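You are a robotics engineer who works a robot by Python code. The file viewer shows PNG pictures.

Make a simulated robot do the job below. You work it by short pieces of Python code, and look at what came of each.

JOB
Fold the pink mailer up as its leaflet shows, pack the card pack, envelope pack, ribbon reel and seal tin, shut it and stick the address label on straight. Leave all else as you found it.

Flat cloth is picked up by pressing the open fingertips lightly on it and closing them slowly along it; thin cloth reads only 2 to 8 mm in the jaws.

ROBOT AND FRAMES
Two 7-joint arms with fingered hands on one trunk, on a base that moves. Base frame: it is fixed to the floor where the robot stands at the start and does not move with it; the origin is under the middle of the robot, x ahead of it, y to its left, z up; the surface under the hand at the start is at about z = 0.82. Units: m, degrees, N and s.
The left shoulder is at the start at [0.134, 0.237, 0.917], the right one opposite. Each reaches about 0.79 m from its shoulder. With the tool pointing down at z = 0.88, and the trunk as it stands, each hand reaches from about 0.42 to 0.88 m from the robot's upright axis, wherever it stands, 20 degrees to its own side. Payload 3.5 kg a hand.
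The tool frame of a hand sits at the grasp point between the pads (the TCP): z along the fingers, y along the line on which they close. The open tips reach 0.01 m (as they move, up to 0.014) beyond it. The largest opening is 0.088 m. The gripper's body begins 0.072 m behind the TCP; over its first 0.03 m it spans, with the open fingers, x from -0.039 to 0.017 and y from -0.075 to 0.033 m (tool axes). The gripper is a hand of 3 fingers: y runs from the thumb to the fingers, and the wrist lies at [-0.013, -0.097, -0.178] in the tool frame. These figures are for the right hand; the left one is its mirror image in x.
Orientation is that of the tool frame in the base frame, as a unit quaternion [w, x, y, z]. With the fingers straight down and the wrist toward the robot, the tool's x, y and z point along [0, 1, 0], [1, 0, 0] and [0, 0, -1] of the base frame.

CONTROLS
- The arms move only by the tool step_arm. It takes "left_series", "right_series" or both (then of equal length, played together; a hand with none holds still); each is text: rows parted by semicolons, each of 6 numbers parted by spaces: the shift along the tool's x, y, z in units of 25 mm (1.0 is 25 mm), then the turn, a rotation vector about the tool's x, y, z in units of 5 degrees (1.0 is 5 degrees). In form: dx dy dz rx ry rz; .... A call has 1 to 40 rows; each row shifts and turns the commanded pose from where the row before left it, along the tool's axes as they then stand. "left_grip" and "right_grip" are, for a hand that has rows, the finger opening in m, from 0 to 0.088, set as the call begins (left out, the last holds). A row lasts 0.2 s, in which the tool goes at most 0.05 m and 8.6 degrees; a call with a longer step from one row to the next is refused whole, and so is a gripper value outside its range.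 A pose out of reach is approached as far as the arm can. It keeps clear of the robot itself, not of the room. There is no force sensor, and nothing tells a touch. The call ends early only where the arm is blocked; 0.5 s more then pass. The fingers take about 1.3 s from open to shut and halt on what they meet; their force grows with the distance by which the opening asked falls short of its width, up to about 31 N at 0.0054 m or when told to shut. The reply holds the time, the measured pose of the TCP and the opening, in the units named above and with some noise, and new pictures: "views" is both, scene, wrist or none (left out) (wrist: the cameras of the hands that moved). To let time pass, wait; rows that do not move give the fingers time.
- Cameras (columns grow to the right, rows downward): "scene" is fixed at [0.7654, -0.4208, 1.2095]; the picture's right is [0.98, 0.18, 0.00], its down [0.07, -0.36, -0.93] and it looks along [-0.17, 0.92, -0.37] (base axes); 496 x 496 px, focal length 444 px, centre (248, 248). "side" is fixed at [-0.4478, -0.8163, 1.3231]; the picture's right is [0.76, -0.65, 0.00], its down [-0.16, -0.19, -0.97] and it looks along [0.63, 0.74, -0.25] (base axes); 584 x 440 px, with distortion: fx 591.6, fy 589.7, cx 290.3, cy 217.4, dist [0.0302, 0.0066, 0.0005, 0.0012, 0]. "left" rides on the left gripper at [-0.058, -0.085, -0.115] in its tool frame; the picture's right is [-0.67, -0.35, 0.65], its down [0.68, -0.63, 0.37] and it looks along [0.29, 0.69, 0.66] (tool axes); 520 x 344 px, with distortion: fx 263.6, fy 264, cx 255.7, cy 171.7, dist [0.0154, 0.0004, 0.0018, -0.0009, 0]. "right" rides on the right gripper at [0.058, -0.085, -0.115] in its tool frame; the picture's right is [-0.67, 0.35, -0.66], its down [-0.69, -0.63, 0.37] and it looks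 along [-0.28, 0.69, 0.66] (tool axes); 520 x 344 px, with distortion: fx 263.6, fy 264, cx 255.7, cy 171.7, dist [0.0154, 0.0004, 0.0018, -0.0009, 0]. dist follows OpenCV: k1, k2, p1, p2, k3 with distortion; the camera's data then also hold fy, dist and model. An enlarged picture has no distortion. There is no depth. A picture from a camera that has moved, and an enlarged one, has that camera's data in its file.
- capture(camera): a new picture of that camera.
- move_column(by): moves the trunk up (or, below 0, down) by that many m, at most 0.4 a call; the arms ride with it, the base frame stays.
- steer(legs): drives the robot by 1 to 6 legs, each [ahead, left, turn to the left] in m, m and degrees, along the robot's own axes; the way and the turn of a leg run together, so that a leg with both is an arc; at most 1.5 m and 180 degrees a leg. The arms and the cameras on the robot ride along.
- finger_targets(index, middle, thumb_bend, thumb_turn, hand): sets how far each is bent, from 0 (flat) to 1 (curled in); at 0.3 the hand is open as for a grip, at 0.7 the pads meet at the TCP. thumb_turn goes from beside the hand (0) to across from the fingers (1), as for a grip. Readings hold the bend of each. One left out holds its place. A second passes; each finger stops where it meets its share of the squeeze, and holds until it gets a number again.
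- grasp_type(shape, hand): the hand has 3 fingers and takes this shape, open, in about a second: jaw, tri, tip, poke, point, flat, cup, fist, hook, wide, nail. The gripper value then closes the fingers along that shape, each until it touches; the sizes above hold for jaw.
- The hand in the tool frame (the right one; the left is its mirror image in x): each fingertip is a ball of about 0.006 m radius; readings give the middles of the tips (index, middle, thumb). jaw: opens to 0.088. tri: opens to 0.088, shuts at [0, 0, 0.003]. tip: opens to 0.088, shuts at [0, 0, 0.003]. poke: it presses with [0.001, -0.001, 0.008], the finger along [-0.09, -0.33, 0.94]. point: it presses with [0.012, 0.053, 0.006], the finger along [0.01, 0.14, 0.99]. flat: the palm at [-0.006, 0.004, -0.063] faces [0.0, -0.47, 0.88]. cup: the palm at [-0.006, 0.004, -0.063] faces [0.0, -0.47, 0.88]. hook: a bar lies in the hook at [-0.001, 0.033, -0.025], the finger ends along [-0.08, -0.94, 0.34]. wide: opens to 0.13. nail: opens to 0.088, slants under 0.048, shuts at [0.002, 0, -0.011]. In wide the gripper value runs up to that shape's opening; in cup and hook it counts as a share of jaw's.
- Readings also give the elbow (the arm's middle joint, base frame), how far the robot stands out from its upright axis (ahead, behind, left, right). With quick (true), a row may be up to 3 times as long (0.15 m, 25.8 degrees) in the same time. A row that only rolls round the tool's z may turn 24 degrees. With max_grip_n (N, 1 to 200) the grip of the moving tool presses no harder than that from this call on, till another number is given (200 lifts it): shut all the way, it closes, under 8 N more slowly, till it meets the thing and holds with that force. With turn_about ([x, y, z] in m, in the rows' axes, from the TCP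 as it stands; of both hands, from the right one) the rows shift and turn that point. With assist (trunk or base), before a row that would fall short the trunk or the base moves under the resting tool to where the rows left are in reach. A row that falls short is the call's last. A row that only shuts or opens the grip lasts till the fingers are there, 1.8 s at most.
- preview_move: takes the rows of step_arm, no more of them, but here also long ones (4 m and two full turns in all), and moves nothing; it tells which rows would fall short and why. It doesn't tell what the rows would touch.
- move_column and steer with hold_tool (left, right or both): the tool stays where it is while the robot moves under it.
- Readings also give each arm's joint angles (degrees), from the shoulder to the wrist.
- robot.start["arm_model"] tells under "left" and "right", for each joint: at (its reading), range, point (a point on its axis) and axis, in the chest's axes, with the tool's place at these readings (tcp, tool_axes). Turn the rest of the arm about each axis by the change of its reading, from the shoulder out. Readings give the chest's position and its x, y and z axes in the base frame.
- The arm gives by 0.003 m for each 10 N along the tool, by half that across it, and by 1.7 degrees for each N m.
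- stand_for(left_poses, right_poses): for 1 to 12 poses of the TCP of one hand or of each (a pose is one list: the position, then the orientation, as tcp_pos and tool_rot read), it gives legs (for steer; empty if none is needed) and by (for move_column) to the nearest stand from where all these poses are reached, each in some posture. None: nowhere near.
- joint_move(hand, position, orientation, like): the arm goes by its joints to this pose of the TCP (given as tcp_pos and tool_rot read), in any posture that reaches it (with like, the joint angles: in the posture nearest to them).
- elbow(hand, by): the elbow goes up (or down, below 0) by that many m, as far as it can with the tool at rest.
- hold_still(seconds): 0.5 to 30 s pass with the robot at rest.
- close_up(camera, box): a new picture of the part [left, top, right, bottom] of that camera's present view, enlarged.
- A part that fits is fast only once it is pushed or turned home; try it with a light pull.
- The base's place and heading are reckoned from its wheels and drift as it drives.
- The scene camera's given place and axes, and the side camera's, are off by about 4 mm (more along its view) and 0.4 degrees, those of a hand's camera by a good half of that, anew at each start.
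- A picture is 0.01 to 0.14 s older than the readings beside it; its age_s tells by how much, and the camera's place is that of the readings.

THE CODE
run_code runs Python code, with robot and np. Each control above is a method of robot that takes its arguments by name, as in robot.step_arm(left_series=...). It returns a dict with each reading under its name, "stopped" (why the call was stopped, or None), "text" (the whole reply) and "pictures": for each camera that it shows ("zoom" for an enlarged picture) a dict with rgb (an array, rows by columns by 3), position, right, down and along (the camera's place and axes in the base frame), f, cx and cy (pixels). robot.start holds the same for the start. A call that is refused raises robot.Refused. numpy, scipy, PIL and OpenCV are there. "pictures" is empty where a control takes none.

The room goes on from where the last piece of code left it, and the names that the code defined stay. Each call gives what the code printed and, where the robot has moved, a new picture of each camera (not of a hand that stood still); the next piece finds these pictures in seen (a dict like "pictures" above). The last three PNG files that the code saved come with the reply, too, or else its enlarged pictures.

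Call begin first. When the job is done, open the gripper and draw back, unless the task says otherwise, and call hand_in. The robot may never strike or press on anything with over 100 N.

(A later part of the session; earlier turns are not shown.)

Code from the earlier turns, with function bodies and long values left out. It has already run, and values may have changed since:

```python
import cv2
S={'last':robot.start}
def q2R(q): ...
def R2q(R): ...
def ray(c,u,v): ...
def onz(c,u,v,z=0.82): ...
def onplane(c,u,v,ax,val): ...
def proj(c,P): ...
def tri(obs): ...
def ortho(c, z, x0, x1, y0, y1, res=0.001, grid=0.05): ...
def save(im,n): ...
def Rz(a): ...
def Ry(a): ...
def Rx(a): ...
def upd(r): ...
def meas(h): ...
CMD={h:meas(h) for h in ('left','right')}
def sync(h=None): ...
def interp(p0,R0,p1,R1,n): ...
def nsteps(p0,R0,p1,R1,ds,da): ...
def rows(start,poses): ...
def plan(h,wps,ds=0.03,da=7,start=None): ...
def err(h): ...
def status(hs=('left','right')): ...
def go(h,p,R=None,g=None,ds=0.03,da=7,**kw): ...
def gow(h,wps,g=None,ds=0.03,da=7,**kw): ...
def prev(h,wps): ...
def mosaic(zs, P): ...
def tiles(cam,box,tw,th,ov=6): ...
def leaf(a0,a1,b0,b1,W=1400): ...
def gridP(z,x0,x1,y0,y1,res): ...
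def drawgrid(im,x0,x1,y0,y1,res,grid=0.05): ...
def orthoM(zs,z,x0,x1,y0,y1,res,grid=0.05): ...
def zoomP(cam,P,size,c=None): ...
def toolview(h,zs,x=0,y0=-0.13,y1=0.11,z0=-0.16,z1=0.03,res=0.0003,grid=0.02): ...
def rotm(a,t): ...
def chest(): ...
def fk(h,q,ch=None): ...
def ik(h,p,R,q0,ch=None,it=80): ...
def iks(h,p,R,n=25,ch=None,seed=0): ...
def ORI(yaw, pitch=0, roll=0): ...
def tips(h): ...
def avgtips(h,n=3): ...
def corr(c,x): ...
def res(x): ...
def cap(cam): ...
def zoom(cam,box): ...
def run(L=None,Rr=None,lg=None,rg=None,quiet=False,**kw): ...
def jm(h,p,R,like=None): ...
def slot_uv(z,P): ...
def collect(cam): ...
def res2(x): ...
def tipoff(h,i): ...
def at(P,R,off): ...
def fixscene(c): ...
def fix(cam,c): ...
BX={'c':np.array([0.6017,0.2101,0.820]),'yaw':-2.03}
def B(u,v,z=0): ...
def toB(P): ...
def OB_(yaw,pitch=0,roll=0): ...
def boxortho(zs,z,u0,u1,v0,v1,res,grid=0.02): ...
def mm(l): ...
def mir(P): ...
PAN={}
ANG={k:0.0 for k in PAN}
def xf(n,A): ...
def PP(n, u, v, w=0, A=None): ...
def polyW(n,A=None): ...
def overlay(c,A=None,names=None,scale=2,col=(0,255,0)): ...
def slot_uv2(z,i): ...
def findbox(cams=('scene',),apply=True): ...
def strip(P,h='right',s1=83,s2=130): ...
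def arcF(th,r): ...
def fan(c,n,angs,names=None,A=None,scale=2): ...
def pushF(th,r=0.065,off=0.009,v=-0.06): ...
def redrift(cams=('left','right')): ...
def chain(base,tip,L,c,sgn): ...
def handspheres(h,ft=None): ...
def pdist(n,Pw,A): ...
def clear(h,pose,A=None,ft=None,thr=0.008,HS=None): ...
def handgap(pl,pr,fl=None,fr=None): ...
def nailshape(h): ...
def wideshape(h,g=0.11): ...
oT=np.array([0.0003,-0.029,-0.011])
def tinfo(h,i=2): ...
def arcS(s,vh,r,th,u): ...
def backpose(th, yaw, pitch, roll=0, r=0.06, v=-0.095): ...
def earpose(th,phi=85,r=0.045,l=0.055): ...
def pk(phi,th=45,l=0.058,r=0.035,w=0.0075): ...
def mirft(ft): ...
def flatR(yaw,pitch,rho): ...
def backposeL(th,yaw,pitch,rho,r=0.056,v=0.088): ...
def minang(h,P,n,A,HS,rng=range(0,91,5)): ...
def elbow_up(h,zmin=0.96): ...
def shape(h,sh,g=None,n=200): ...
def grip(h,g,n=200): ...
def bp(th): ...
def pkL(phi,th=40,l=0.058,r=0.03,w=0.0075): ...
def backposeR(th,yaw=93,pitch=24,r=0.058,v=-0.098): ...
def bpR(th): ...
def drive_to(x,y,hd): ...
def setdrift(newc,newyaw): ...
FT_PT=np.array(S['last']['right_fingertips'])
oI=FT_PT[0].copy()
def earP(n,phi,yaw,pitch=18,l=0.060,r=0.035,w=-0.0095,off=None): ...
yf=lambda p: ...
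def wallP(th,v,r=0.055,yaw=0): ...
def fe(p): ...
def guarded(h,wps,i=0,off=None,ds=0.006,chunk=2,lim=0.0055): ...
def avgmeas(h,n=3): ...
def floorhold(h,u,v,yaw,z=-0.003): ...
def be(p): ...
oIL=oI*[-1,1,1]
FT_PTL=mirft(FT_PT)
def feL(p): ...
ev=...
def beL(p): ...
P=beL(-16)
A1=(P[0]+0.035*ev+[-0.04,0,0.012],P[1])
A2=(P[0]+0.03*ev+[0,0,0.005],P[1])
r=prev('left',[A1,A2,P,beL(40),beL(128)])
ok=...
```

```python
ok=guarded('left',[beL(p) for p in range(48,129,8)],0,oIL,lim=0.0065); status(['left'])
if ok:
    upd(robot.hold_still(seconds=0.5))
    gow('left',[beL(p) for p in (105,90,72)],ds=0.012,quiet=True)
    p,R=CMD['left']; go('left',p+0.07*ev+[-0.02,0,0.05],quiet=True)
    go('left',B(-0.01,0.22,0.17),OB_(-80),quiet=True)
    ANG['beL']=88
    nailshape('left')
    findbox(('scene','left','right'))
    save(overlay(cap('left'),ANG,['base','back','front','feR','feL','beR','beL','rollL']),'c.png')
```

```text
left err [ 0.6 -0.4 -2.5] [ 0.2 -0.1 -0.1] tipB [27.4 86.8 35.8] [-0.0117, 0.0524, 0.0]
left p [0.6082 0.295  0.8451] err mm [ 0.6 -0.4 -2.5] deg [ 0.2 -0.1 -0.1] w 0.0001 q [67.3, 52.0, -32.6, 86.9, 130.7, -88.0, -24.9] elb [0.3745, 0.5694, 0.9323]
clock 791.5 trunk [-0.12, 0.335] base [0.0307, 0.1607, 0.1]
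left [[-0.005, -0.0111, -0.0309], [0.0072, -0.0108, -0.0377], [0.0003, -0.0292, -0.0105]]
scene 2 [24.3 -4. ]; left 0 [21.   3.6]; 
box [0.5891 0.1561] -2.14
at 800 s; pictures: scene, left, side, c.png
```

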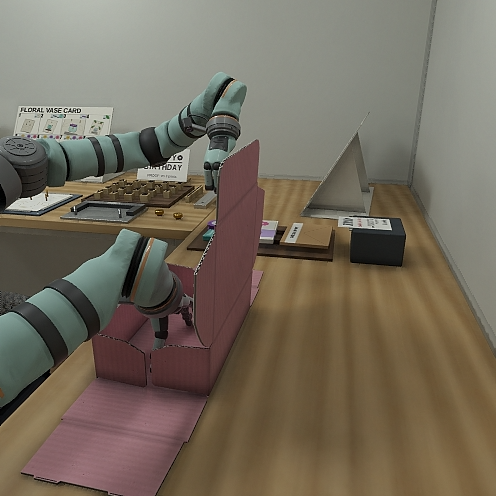

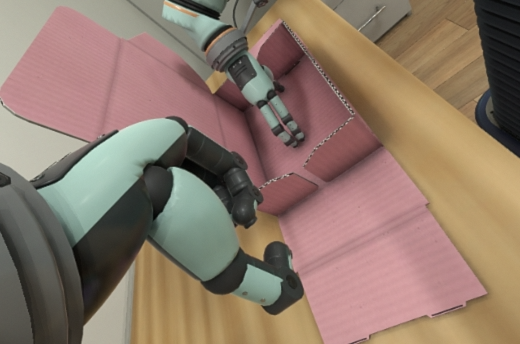

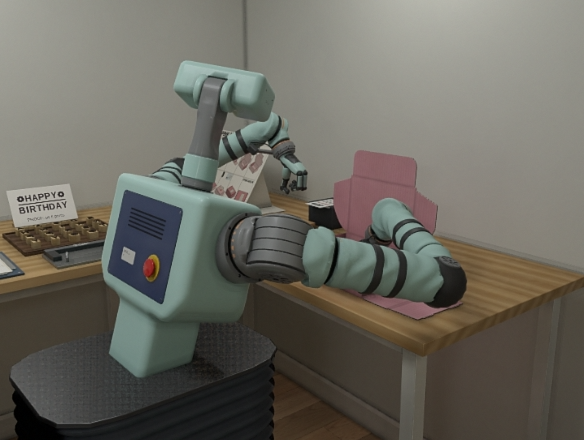

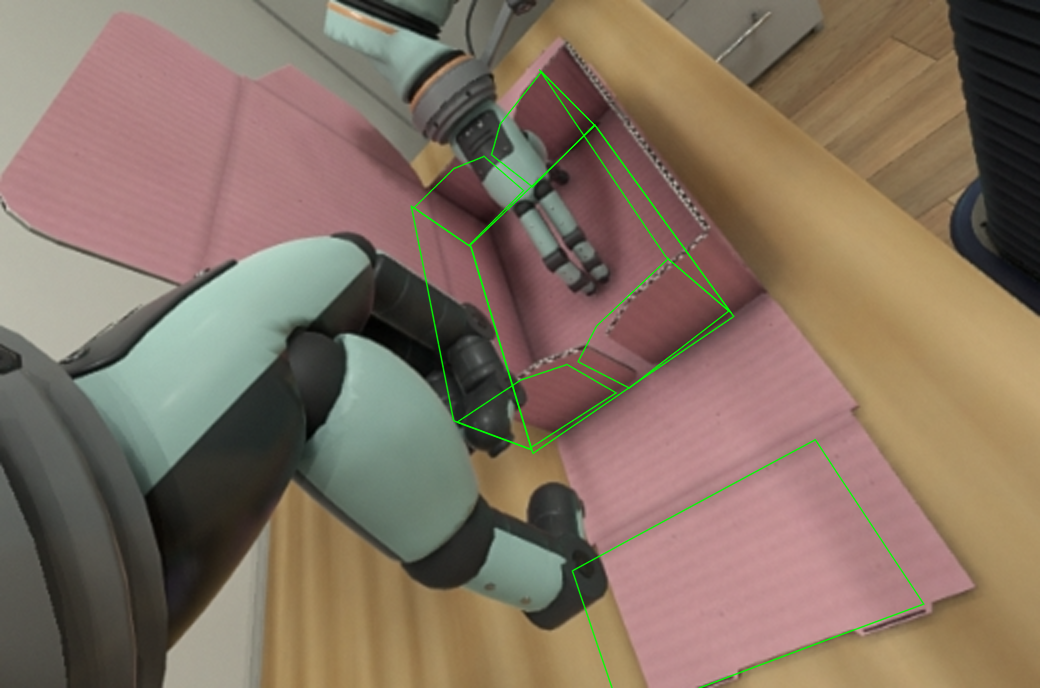

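```python
import time, inspect
BX['c']=np.array([0.5665,0.158,0.82]); BX['yaw']=-2.92
print(ANG)
```

```text
{'base': 0.0, 'front': 93, 'back': 90, 'lid': 2, 'tuck': 0.0, 'feL': 88, 'beL': 88, 'sideL': 0.0, 'stripL': 0.0, 'rollL': 0.0, 'dustL': 0.0, 'feR': 88, 'beR': 88, 'sideR': 0.0, 'stripR': 0.0, 'rollR': 0.0, 'dustR': 0.0}
at 800 s; pictures: none, as the robot has not moved
```

```python
print(PAN)
c=cap('scene'); save(overlay(c),'a.png')
c2=cap('side'); save(overlay(c2),'b.png')
status()
```

```text
{'base': (None, None, None, array([[-0.08, -0.12],
       [ 0.08, -0.12],
       [ 0.08,  0.12],
       [-0.08,  0.12]])), 'front': ('base', (-0.08, 0), (-1, 0), array([[-0.08 , -0.117],
       [-0.154, -0.117],
       [-0.154,  0.117],
       [-0.08 ,  0.117]])), 'back': ('base', (0.08, 0), (1, 0), array([[ 0.08 , -0.117],
       [ 0.155, -0.117],
       [ 0.155,  0.117],
       [ 0.08 ,  0.117]])), 'lid': ('back', (0.155, 0), (1, 0), array([[ 0.155, -0.11 ],
       [ 0.31 , -0.11 ],
       [ 0.31 ,  0.11 ],
       [ 0.155,  0.11 ]])), 'tuck': ('lid', (0.31, 0), (1, 0), array([[ 0.31  , -0.1055],
       [ 0.36  , -0.1055],
       [ 0.374 , -0.099 ],
       [ 0.38  , -0.085 ],
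       [ 0.38  ,  0.085 ],
       [ 0.374 ,  0.099 ],
       [ 0.36  ,  0.1055],
       [ 0.31  ,  0.1055]])), 'feL': ('front', (0, 0.117), (0, 1), array([[-0.083,  0.117],
       [-0.083,  0.193],
       [-0.136,  0.193],
       [-0.149,  0.168],
       [-0.152,  0.117]])), 'beL': ('back', (0, 0.117), (0, 1), array([[0.083, 0.117],
       [0.083, 0.193],
       [0.136, 0.193],
       [0.149, 0.168],
       [0.152, 0.117]])), 'sideL': ('base', (0, 0.12), (0, 1), array([[-0.081 ,  0.12  ],
       [-0.081 ,  0.1965],
       [ 0.081 ,  0.1965],
       [ 0.081 ,  0.12  ]])), 'stripL': ('sideL', (0, 0.1965), (0, 1), array([[-0.0775,  0.1965],
       [-0.0775,  0.2025],
       [ 0.0775,  0.2025],
       [ 0.0775,  0.1965]])), 'rollL': ('stripL', (0, 0.2025), (0, 1), array([[-0.077 ,  0.2025],
       [-0.074 ,  0.276 ],
       [ 0.074 ,  0.276 ],
       [ 0.077 ,  0.2025]])), 'dustL': ('lid', (0, 0.11), (0, 1), array([[0.158, 0.11 ],
       [0.165, 0.135],
       [0.19 , 0.158],
       [0.223, 0.176],
       [0.28 , 0.176],
       [0.303, 0.11 ]])), 'feR': ('front', (0, -0.117), (0, -1), array([[-0.083, -0.117],
       [-0.083, -0.193],
       [-0.136, -0.193],
       [-0.149, -0.168],
       [-0.152, -0.117]])), 'beR': ('back', (0, -0.117), (0, -1), array([[ 0.083, -0.117],
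       [ 0.083, -0.193],
       [ 0.136, -0.193],
       [ 0.149, -0.168],
       [ 0.152, -0.117]])), 'sideR': ('base', (0, -0.12), (0, -1), array([[-0.081 , -0.12  ],
       [-0.081 , -0.1965],
       [ 0.081 , -0.1965],
       [ 0.081 , -0.12  ]])), 'stripR': ('sideR', (0, -0.1965), (0, -1), array([[-0.0775, -0.1965],
       [-0.0775, -0.2025],
       [ 0.0775, -0.2025],
       [ 0.0775, -0.1965]])), 'rollR': ('stripR', (0, -0.2025), (0, -1), array([[-0.077 , -0.2025],
       [-0.074 , -0.276 ],
       [ 0.074 , -0.276 ],
       [ 0.077 , -0.2025]])), 'dustR': ('lid', (0, -0.11), (0, -1), array([[ 0.158, -0.11 ],
       [ 0.165, -0.135],
       [ 0.19 , -0.158],
       [ 0.223, -0.176],
       [ 0.28 , -0.176],
       [ 0.303, -0.11 ]]))}
left p [0.5684 0.3782 0.9884] err mm [ 0.7 -0.  -1.6] deg [ 0.1 -0.3 -0.1] w 0.0108 q [82.4, 71.8, -34.5, 94.2, 148.0, -104.6, -4.3] elb [0.3501, 0.6229, 1.0454]
right p [0.5623 0.1339 0.8231] err mm [2.1 0.6 6.1] deg [ 1.2 -0.7 -0.2] w 0.1095 q [76.8, 46.5, -49.8, 100.6, 108.2, -77.3, 2.7] elb [0.4072, -0.2068, 0.947]
clock 800.1 trunk [-0.12, 0.335] base [0.0307, 0.1607, 0.1]
at 800 s; pictures: a.png, b.png
```

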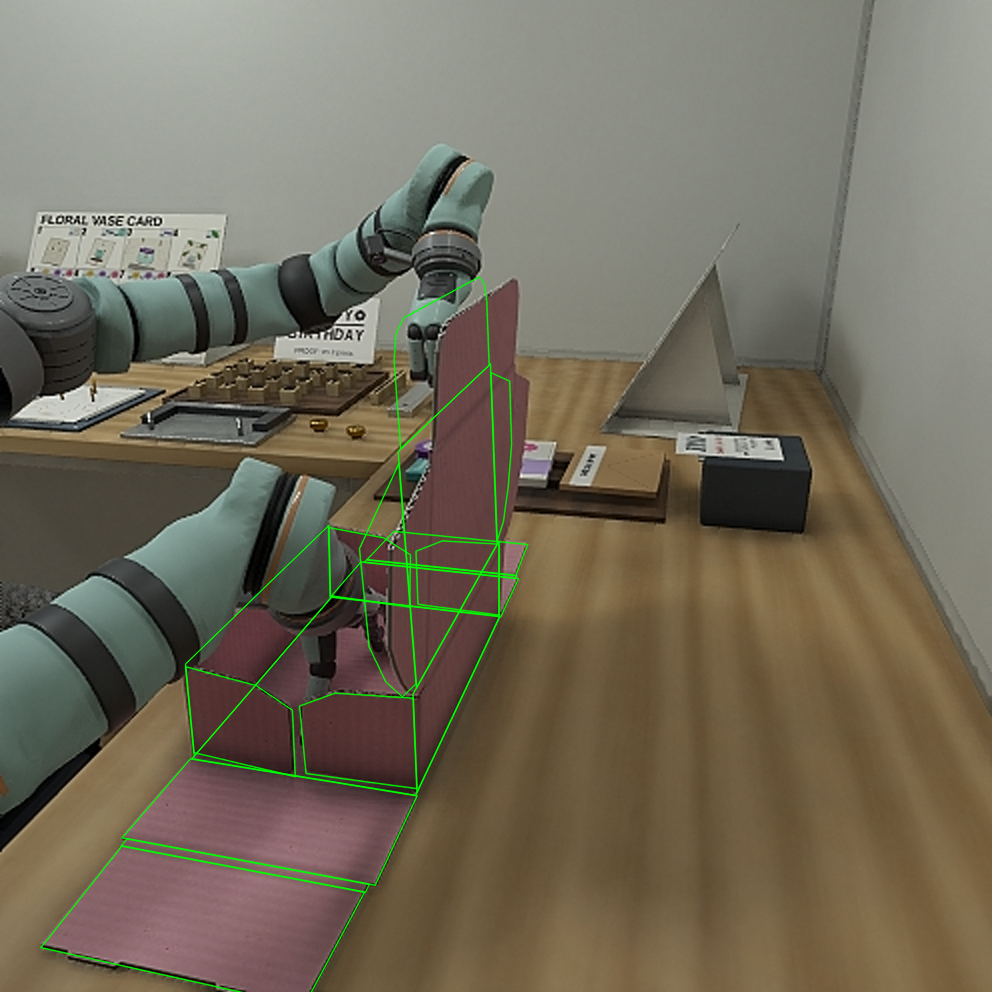

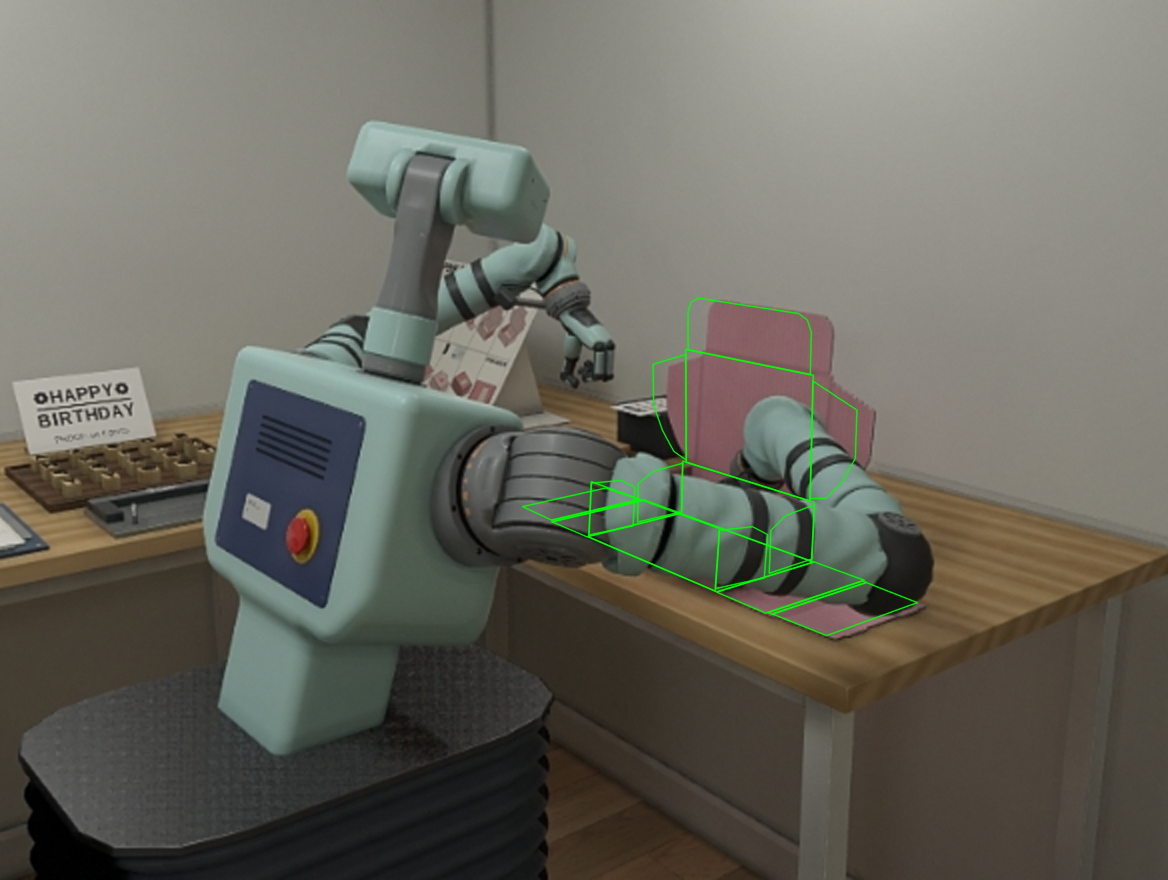

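```python
ANG['lid']=-7
c=cap('left'); save(overlay(c),'a.png')
c2=cap('right'); save(overlay(c2),'b.png')
print(oT, S['last']['left_fingertips'], S['last']['right_fingertips'])
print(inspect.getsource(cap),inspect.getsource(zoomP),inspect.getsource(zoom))
```

```text
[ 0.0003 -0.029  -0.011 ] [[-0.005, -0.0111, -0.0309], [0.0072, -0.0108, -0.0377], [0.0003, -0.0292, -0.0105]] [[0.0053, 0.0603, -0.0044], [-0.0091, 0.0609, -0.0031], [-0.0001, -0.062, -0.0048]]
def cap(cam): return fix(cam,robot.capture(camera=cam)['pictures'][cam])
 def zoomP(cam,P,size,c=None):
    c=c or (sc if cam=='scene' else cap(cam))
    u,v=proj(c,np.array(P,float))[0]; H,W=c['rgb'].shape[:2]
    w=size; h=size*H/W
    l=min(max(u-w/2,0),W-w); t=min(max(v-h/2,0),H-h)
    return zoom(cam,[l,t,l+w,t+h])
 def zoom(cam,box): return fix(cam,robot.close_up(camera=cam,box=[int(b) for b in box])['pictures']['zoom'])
at 800 s; pictures: a.png, b.png
```

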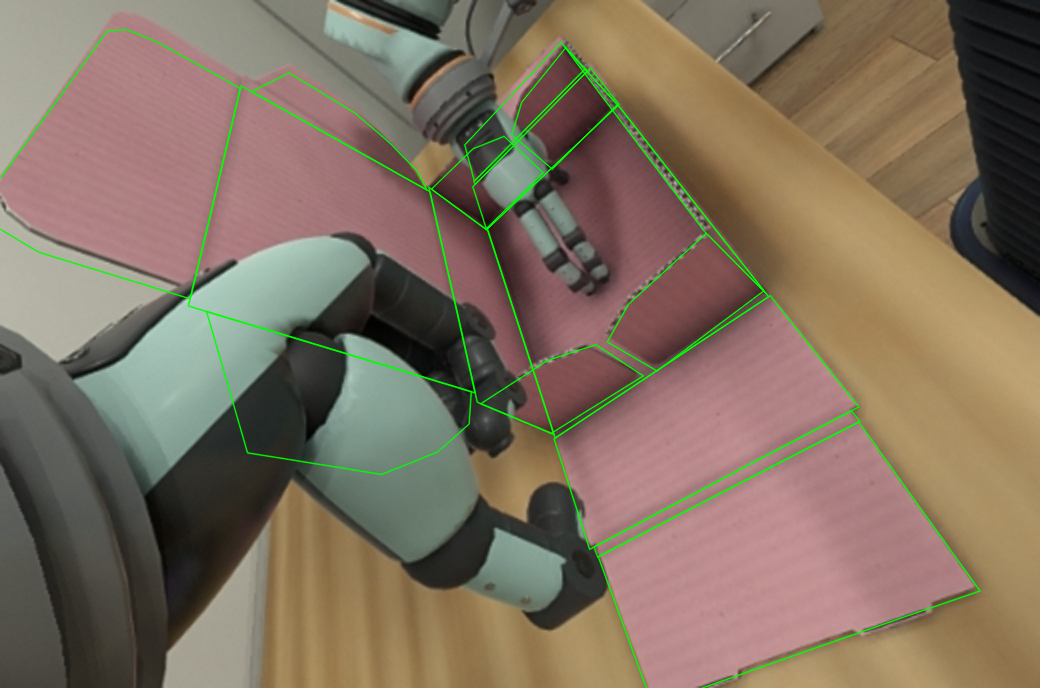

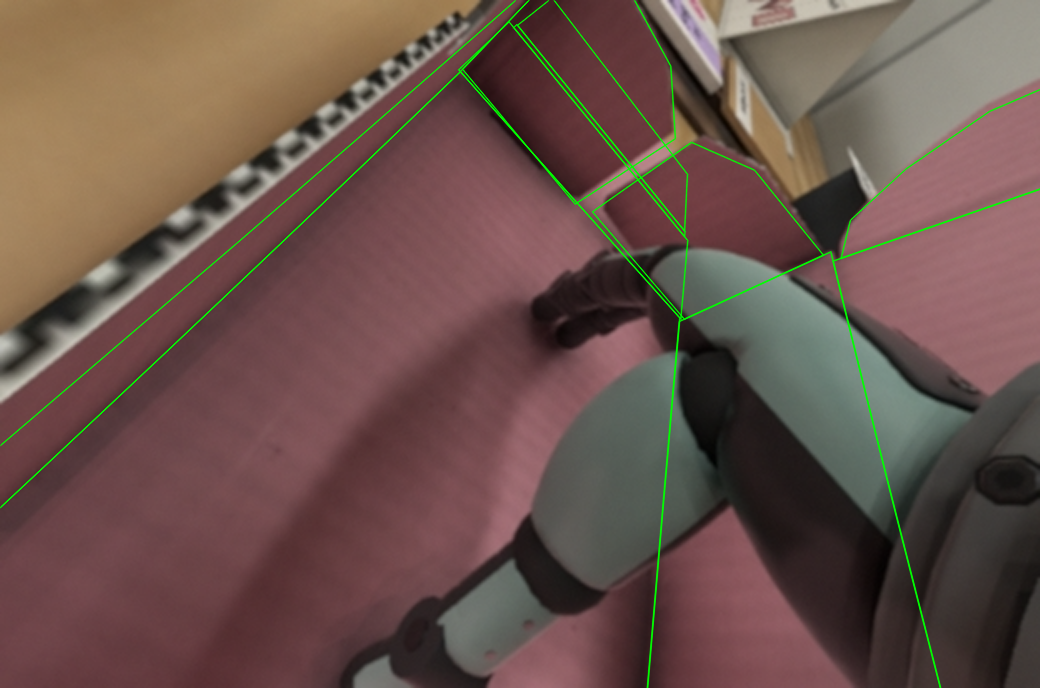

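```python
def AS(side,t1,b,A=None):
    A=dict(A or ANG); A['side'+side]=t1; A['strip'+side]=b/2; A['roll'+side]=b/2; return A
def notchP(side,t1,b,u=0.0,pre=0.002):
    s=1 if side=='L' else -1
    return PP('roll'+side,u,s*(0.276-pre),0,AS(side,t1,b))+Rz(BX['yaw'])@np.array([0,s*0.003,0.005])
RL=OB_(-85)
path=[(0,6),(2,12),(5,17),(9,22),(13,27),(18,33),(24,39),(31,45),(40,50)]
for t1,b in path:
    P=notchP('L',t1,b,pre=0.003); ps=at(P,RL,oT)
    print(t1,b,np.round(toB(P)*1000,1),clear('left',ps,AS('L',t1,b)),handgap(ps,meas('right')))
prev('left',[at(B(0,0.292,0.06),RL,oT),at(B(0,0.292,0.004),RL,oT),at(B(0,0.274,0.004),RL,oT)]+[at(notchP('L',t1,b),RL,oT) for t1,b in path+[(65,50),(88,50),(88,90)]])
for t1,b in [(65,50),(88,50),(88,90)]:
    ps=at(notchP('L',t1,b,pre=0.015),RL,oT); print(t1,b,clear('left',ps,AS('L',t1,b)),handgap(ps,meas('right')))
```

```text
0 6 [ -0.  275.6  15.7] ['rollL-thumb2 -2i'] (170, 'index0', 'middle1')
2 12 [ -0.  273.8  28.6] ['rollL-thumb2 -3i'] (169, 'index0', 'middle1')
5 17 [ -0.  270.4  42.5] ['rollL-thumb2 -3i'] (168, 'index0', 'middle1')
9 22 [  0.  264.6  58.3] ['rollL-thumb2 -4i'] (166, 'index0', 'middle1')
13 27 [  0.  256.9  73.2] ['rollL-thumb2 -4i'] (162, 'index0', 'middle0')
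18 33 [ -0.  245.1  89.8] ['rollL-thumb2 -5i'] (156, 'index0', 'middle0')
24 39 [ -0.  229.2 106.1] ['rollL-thumb2 -5i'] (148, 'middle0', 'middle0')
31 45 [ -0.  209.2 120.6] ['rollL-thumb2 -6o'] (138, 'middle0', 'middle0')
40 50 [ -0.  184.1 133.1] ['rollL-thumb2 -6o'] (128, 'middle0', 'middle0')
every row is in reach
left fingertips at the last pose, as now bent (base frame): [[0.567, 0.191, 0.93], [0.579, 0.19, 0.937], [0.57, 0.208, 0.91]]
65 50 ['rollL-thumb2 -4o'] (93, 'index0', 'palm')
88 50 ['rollL-thumb2 -4o'] (56, 'middle0', 'palm')
88 90 ['rollL-thumb2 -5o'] (14, 'middle0', 'palm')
at 800 s; pictures: scene, side
```

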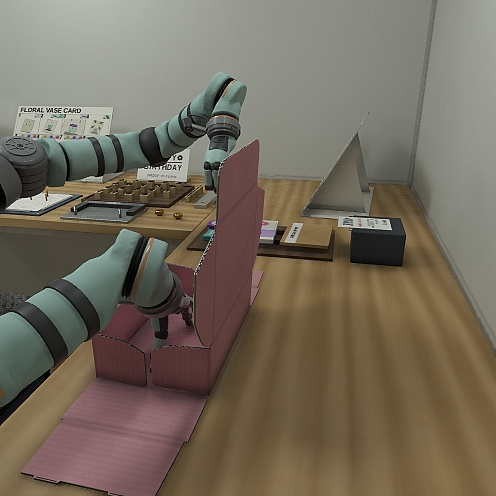

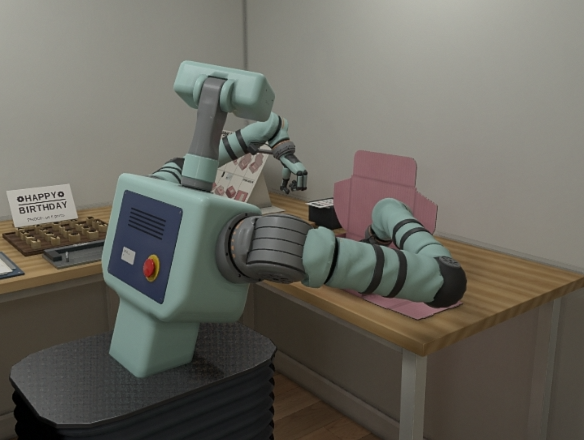

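```python
gow('left',[at(B(0,0.292,0.06),RL,oT),at(B(0,0.292,0.012),RL,oT)],quiet=True)
gow('left',[at(B(0,0.292,0.004),RL,oT)],ds=0.004,quiet=True); tinfo('left')
gow('left',[at(B(0,0.282,0.004),RL,oT)],ds=0.004,quiet=True); tinfo('left')
gow('left',[at(B(0,0.275,0.004),RL,oT)],ds=0.003,quiet=True); tinfo('left')
gow('left',[at(B(0,0.275,0.008),RL,oT),at(B(0,0.275,0.012),RL,oT)]+[at(notchP('L',t1,b,pre=0.003),RL,oT) for t1,b in path[:3]],ds=0.004,quiet=True); tinfo('left')
c=cap('left'); save(overlay(c,AS('L',5,17),['base','sideL','rollL','feL','beL']),'a.png')
```

```text
left err [0.3 1.4 2.4] [ 0.1 -0.3  0.1] tipB [  0.1 293.6   6. ] [0.0003, -0.0292, -0.0105]
left err [1.5 2.3 1.7] [ 0.2 -0.3 -0. ] tipB [  1.3 284.5   5.3] [0.0003, -0.0292, -0.0105]
left err [2.  3.5 2.9] [ 0.3 -0.2 -0.1] tipB [  1.8 280.8   7.5] [0.0004, -0.0312, -0.0114]
left err [ 2.6  2.9 -1.9] [-0.1 -0.1 -0.1] tipB [  2.5 276.5  39.8] [0.0006, -0.032, -0.0103]
at 807 s; pictures: scene, left, side, a.png
```

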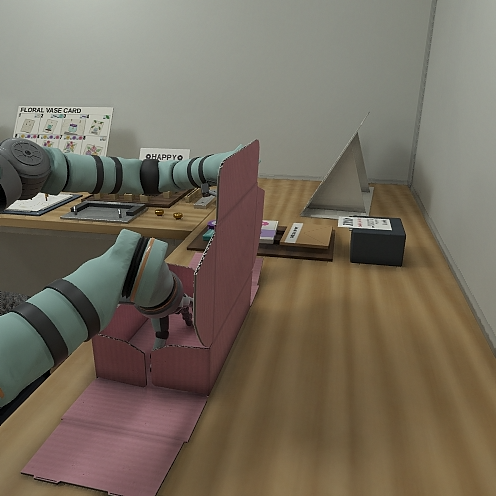

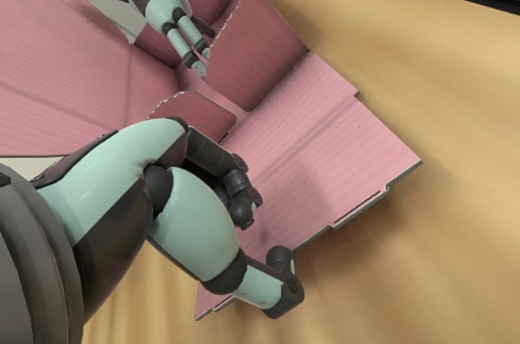

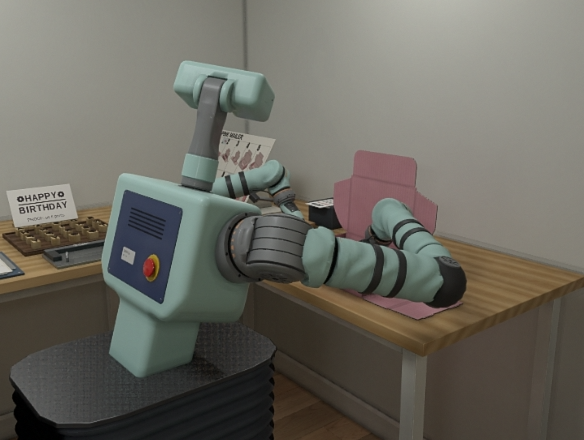

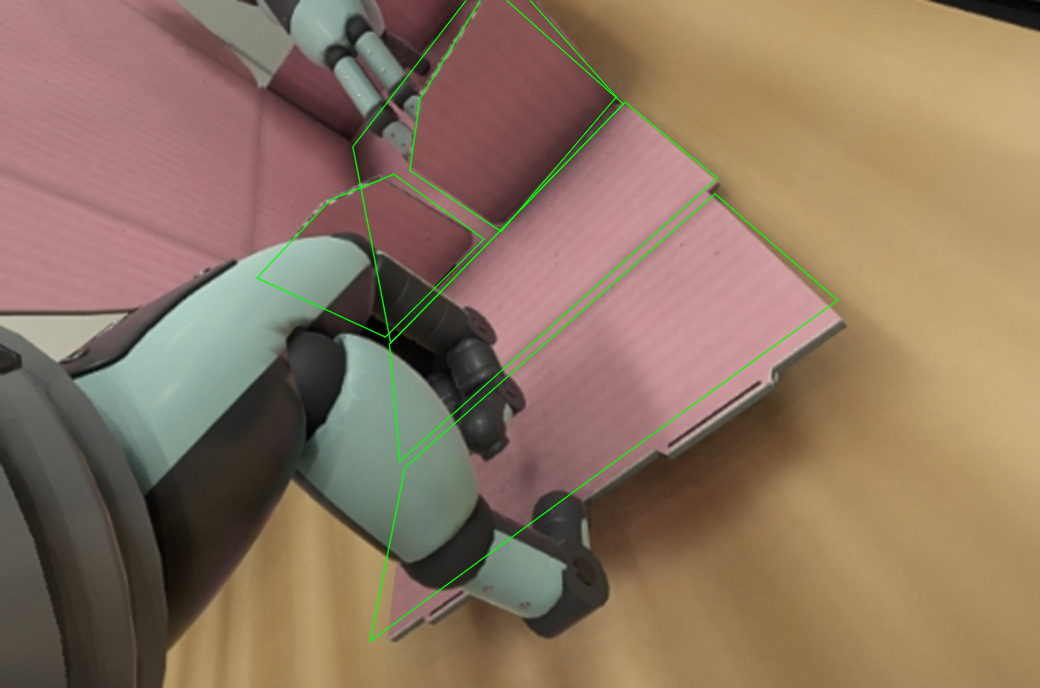

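```python
guarded('left',[at(notchP('L',t1,b,pre=0.002),RL,oT) for t1,b in path[3:]],i=2,off=oT,lim=0.010)
c=cap('left'); save(overlay(c,AS('L',40,50),['base','sideL','rollL','feL','beL']),'a.png')
c=cap('right'); save(overlay(c,AS('L',40,50),['base','sideL','rollL','feL','beL']),'b.png')
```

```text
left err [-0.2  0.3 -1.9] [-0.1 -0.1 -0. ] tipB [ -2.  184.4 131.6] [-0.0014, -0.0291, -0.0105]
at 813 s; pictures: scene, left, side, a.png, b.png
```

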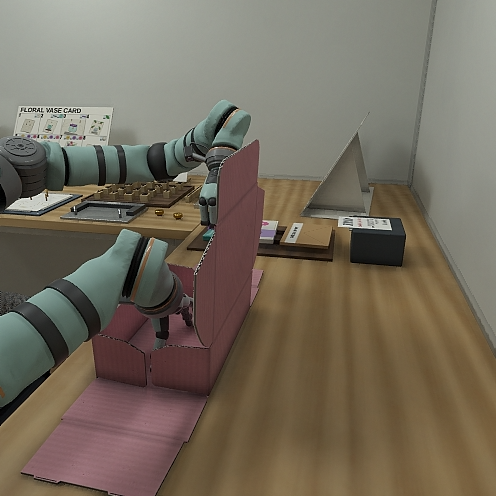

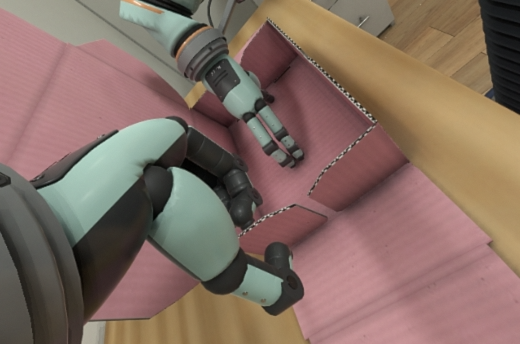

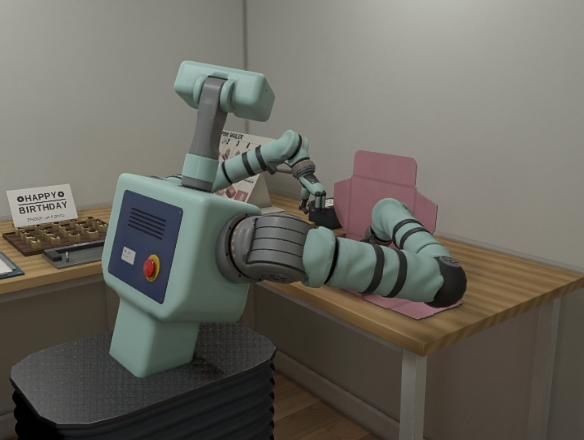

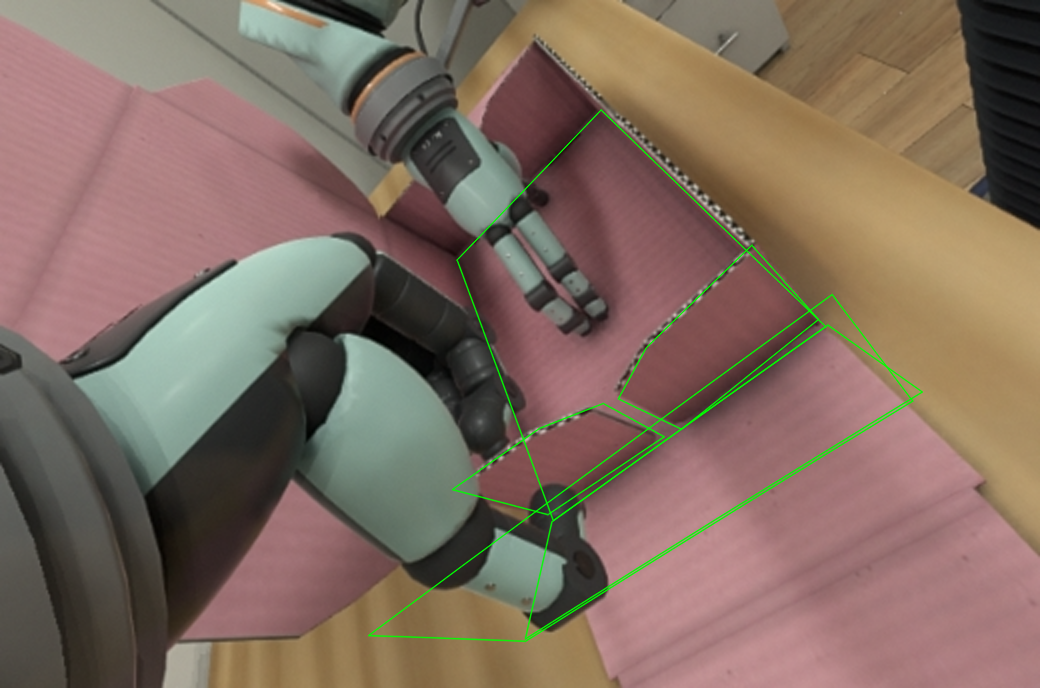

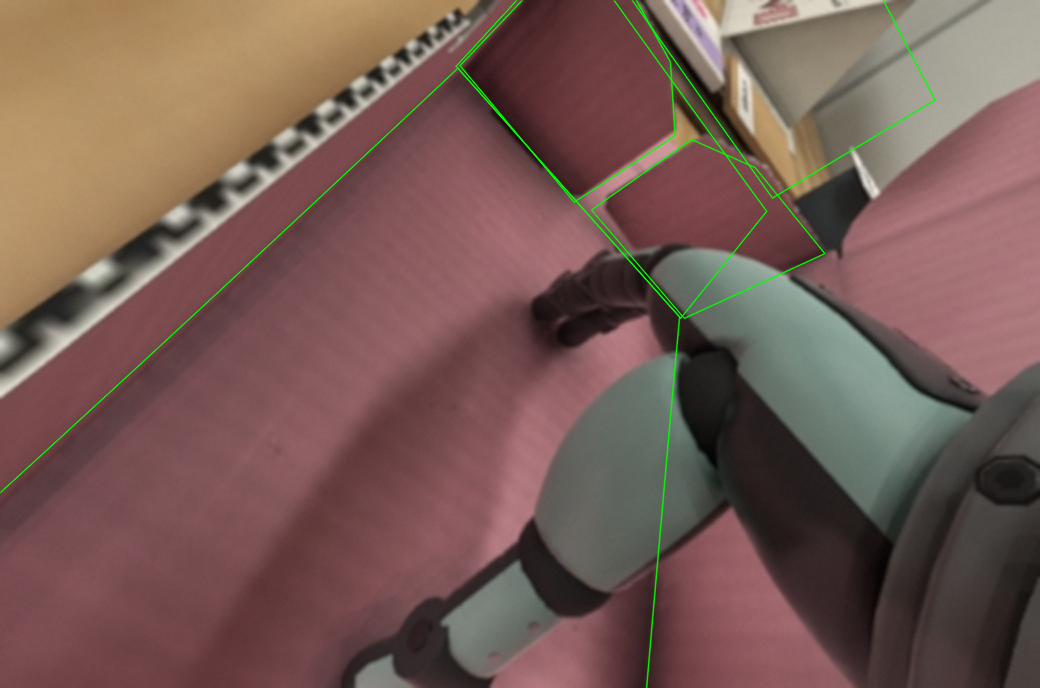

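```python
gow('left',[at(B(0,0.20,0.15),RL,oT),at(B(0,0.292,0.09),RL,oT)],quiet=True)
c=cap('left'); save(overlay(c,ANG,['base','sideL','rollL','feL','beL']),'a.png')
```

```text
at 815 s; pictures: scene, left, side, a.png
```

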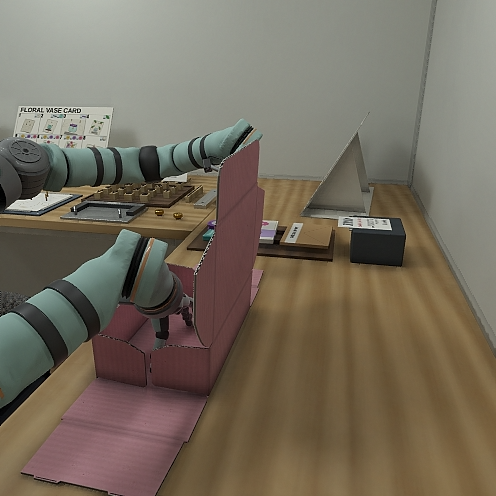

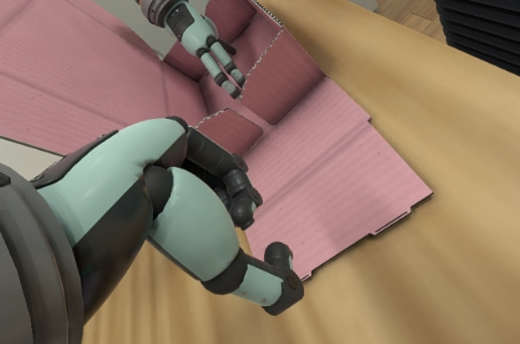

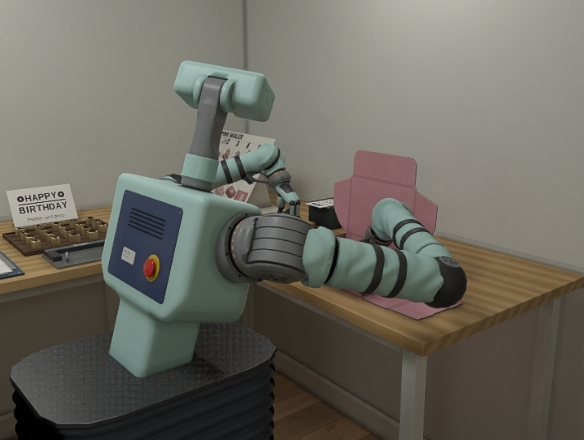

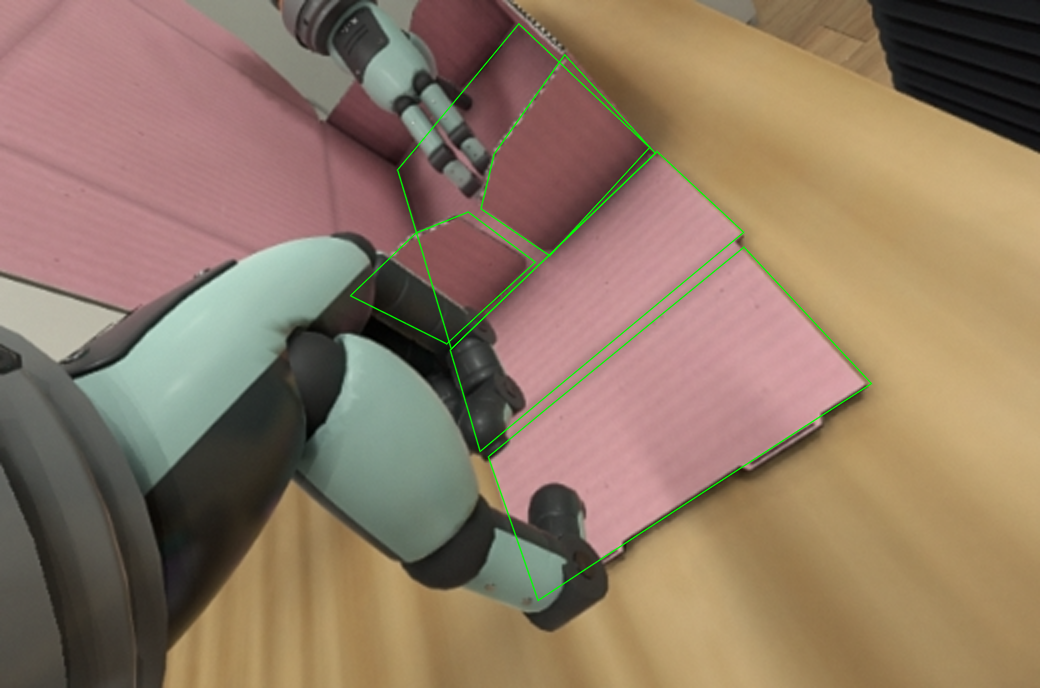

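```python
gow('left',[at(B(0,0.292,0.012),RL,oT)],quiet=True)
gow('left',[at(B(0,0.292,0.0035),RL,oT),at(B(0,0.282,0.0035),RL,oT)],ds=0.004,quiet=True); tinfo('left')
gow('left',[at(B(0,0.274,0.0035),RL,oT)],ds=0.003,quiet=True); tinfo('left')
gow('left',[at(B(0,0.274,0.008),RL,oT),at(B(0,0.274,0.012),RL,oT)]+[at(notchP('L',t1,b,pre=0.004),RL,oT) for t1,b in path[:3]],ds=0.004,quiet=True); tinfo('left')
def sideview(c,u=-0.077,v0=0.05,v1=0.31,z0=-0.01,z1=0.17,res=0.0004):
    vs=np.arange(v0,v1,res); zs=np.arange(z1,z0,-res)
    V,Z=np.meshgrid(vs,zs); P=np.stack([np.full_like(V,u),V,Z],-1).reshape(-1,3)@Rz(BX['yaw']).T+BX['c']
    uv=proj(c,P).reshape(len(zs),len(vs),2).astype(np.float32)
    dep=((P-c['position'])@c['along']).reshape(len(zs),len(vs)); uv[dep<0.02]=-100
    im=cv2.remap(np.ascontiguousarray(c['rgb']),uv[...,0],uv[...,1],cv2.INTER_CUBIC)
    for v in np.arange(np.ceil(v0/0.02)*0.02,v1,0.02):
        cv2.putText(im,'%d'%round(v*1000),(int((v-v0)/res)-12,12),0,0.4,(255,255,0),1)
        for z in np.arange(0,z1,0.02): cv2.drawMarker(im,(int(round((v-v0)/res)),int(round((z1-z)/res))),(0,255,255),cv2.MARKER_CROSS,4,1)
    for z in np.arange(0,z1,0.02): cv2.putText(im,'%d'%round(z*1000),(2,int((z1-z)/res)+4),0,0.4,(255,255,0),1)
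    return im
c=cap('left'); save(sideview(c),'a.png')
z=zoomP('left',tips('left')[2],110,c); save(z['rgb'],'b.png')
```

```text
left err [3.1 2.6 3.3] [ 0.5 -0.4 -0.1] tipB [  2.8 286.1   6.8] [0.0003, -0.0305, -0.0108]
left err [2.2 4.6 3.8] [ 0.5 -0.4 -0. ] tipB [  1.3 280.1   7.4] [-0.0001, -0.0305, -0.0109]
left err [ 2.2  3.5 -2.1] [-0.1 -0.2 -0.1] tipB [  1.9 274.8  39. ] [0.0003, -0.0307, -0.0101]
at 821 s; pictures: scene, left, side, a.png, b.png
```

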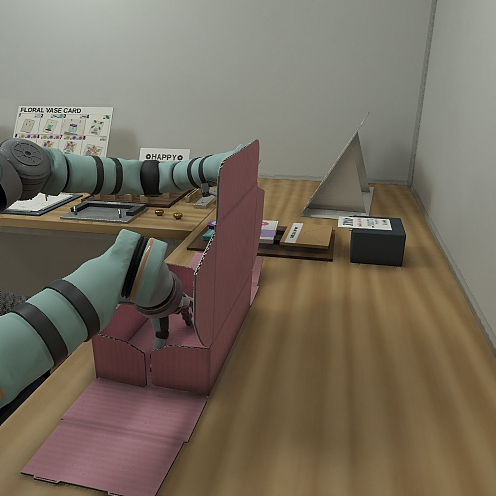

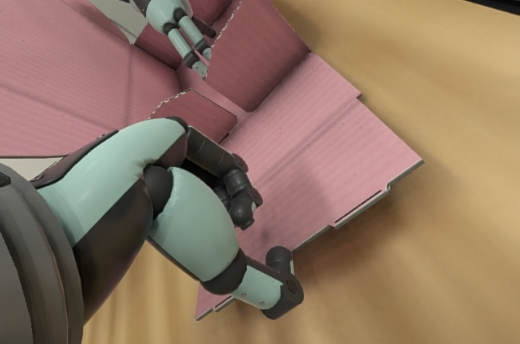

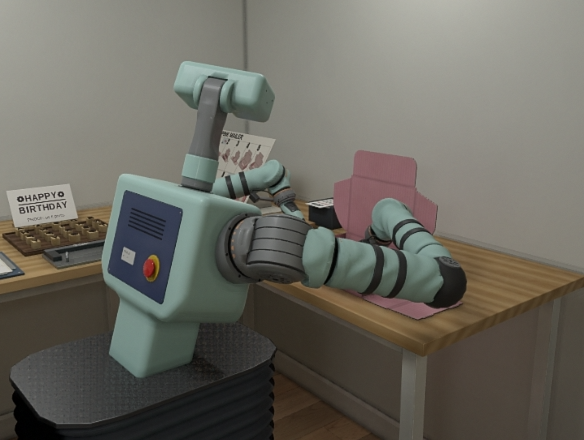

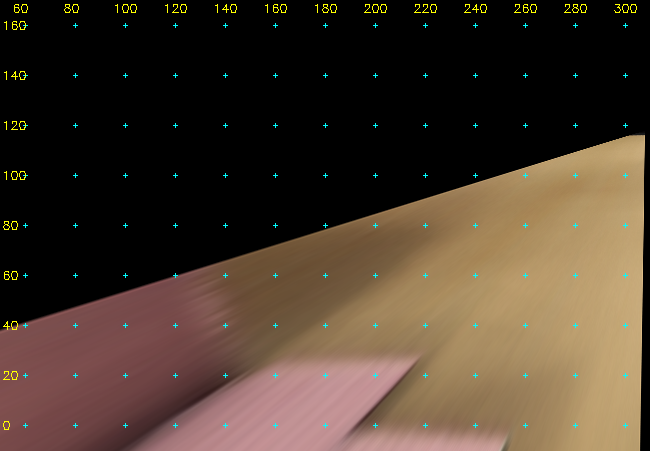

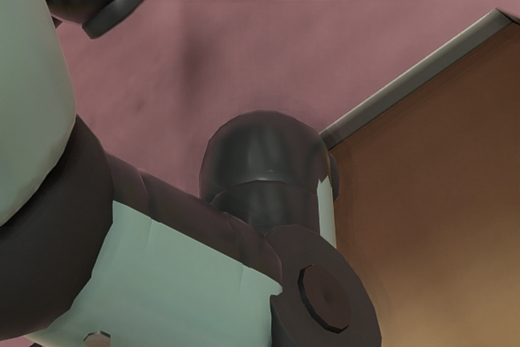

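```python
from scipy.optimize import least_squares
def fitchain(c,side,pc,pr,x0=(10,10)):
    s=1 if side=='L' else -1
    def f(x):
        A=AS(side,x[0],x[1])
        return np.r_[proj(c,PP('side'+side,-0.081,s*0.1965,0.0015,A))[0]-pc, proj(c,PP('roll'+side,-0.074,s*0.276,0.0015,A))[0]-pr]
    r=least_squares(f,x0); return r.x,r.fun
print(fitchain(c,'L',(360,93),(422,161)))
ims=[]
for t1,b in [(7,19.5),(9,22),(11,25)]:
    gow('left',[at(notchP('L',t1,b,pre=0.004),RL,oT)],ds=0.004,quiet=True); tinfo('left')
    c=cap('left'); ims.append(overlay(c,AS('L',t1,b),['sideL','rollL'],scale=1))
save(np.vstack(ims),'a.png')
```

```text
(array([-0.2477, 19.9967]), array([ 2.3972, -0.8067,  3.8684, -3.0595]))
left err [ 2.2  2.  -1.6] [-0.1 -0.2 -0.1] tipB [  1.9 270.7  47.5] [0.0003, -0.0307, -0.0101]
left err [ 2.9  3.1 -1.4] [-0.1 -0.1 -0. ] tipB [  2.6 268.7  55.4] [0.0003, -0.0307, -0.0101]
left err [ 1.6  3.2 -0.3] [-0.1 -0.2 -0. ] tipB [  1.3 264.8  64.5] [0.0003, -0.0307, -0.0101]
at 824 s; pictures: scene, left, side, a.png
```

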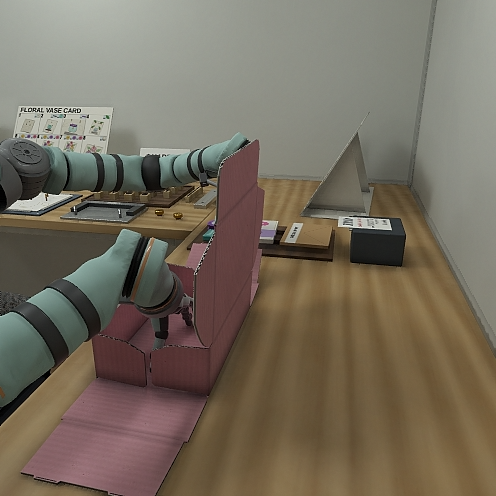

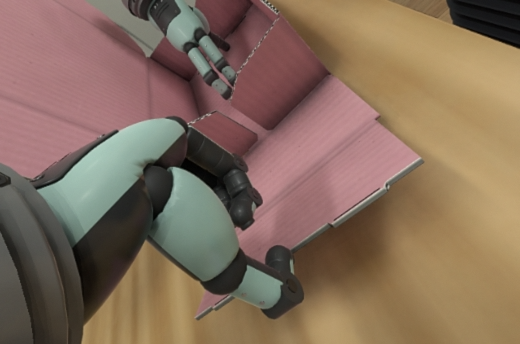

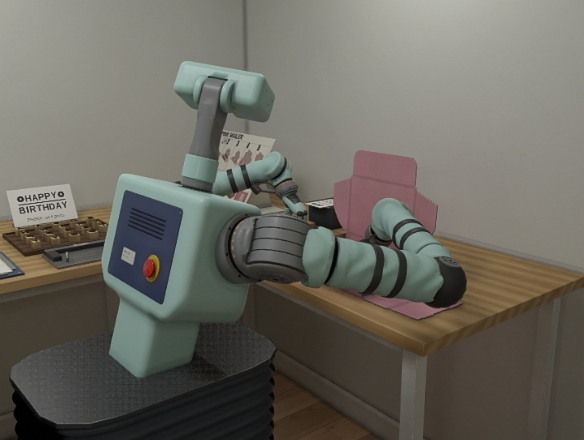

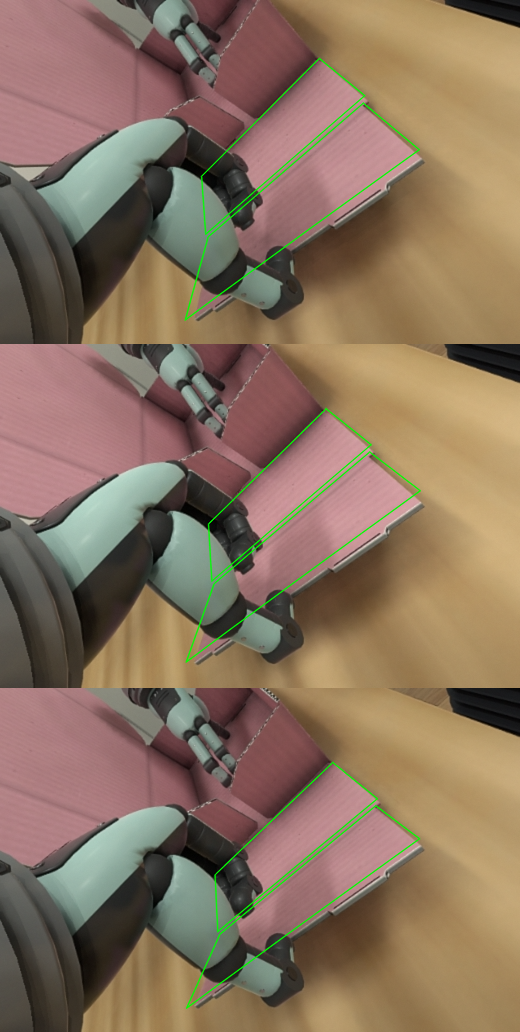

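```python
print(fitchain(c,'L',(380,116),(422,161)))
ims=[]
for t1,b in [(13,30),(15,36),(17,42)]:
    gow('left',[at(notchP('L',t1,b,pre=0.004),RL,oT)],ds=0.004,quiet=True); tinfo('left')
    c=cap('left'); ims.append(overlay(c,AS('L',t1,b),['sideL','rollL'],scale=1))
save(np.vstack(ims),'a.png')
```

```text
(array([ 5.1006, 30.6559]), array([ 1.1463, -0.0729,  2.6706, -2.3513]))
left err [ 2.1  0.5 -1.9] [-0.1 -0.1 -0.1] tipB [  2.1 254.5  73.3] [0.0003, -0.0292, -0.0109]
left err [ 2.   0.  -1.8] [-0.1 -0.1 -0.1] tipB [  2.1 246.   83.1] [0.0003, -0.0292, -0.0109]
left err [ 1.4  1.3 -1.7] [-0.1 -0.1 -0.1] tipB [  1.3 238.3  91.7] [0.0003, -0.0292, -0.0109]
at 828 s; pictures: scene, left, side, a.png
```

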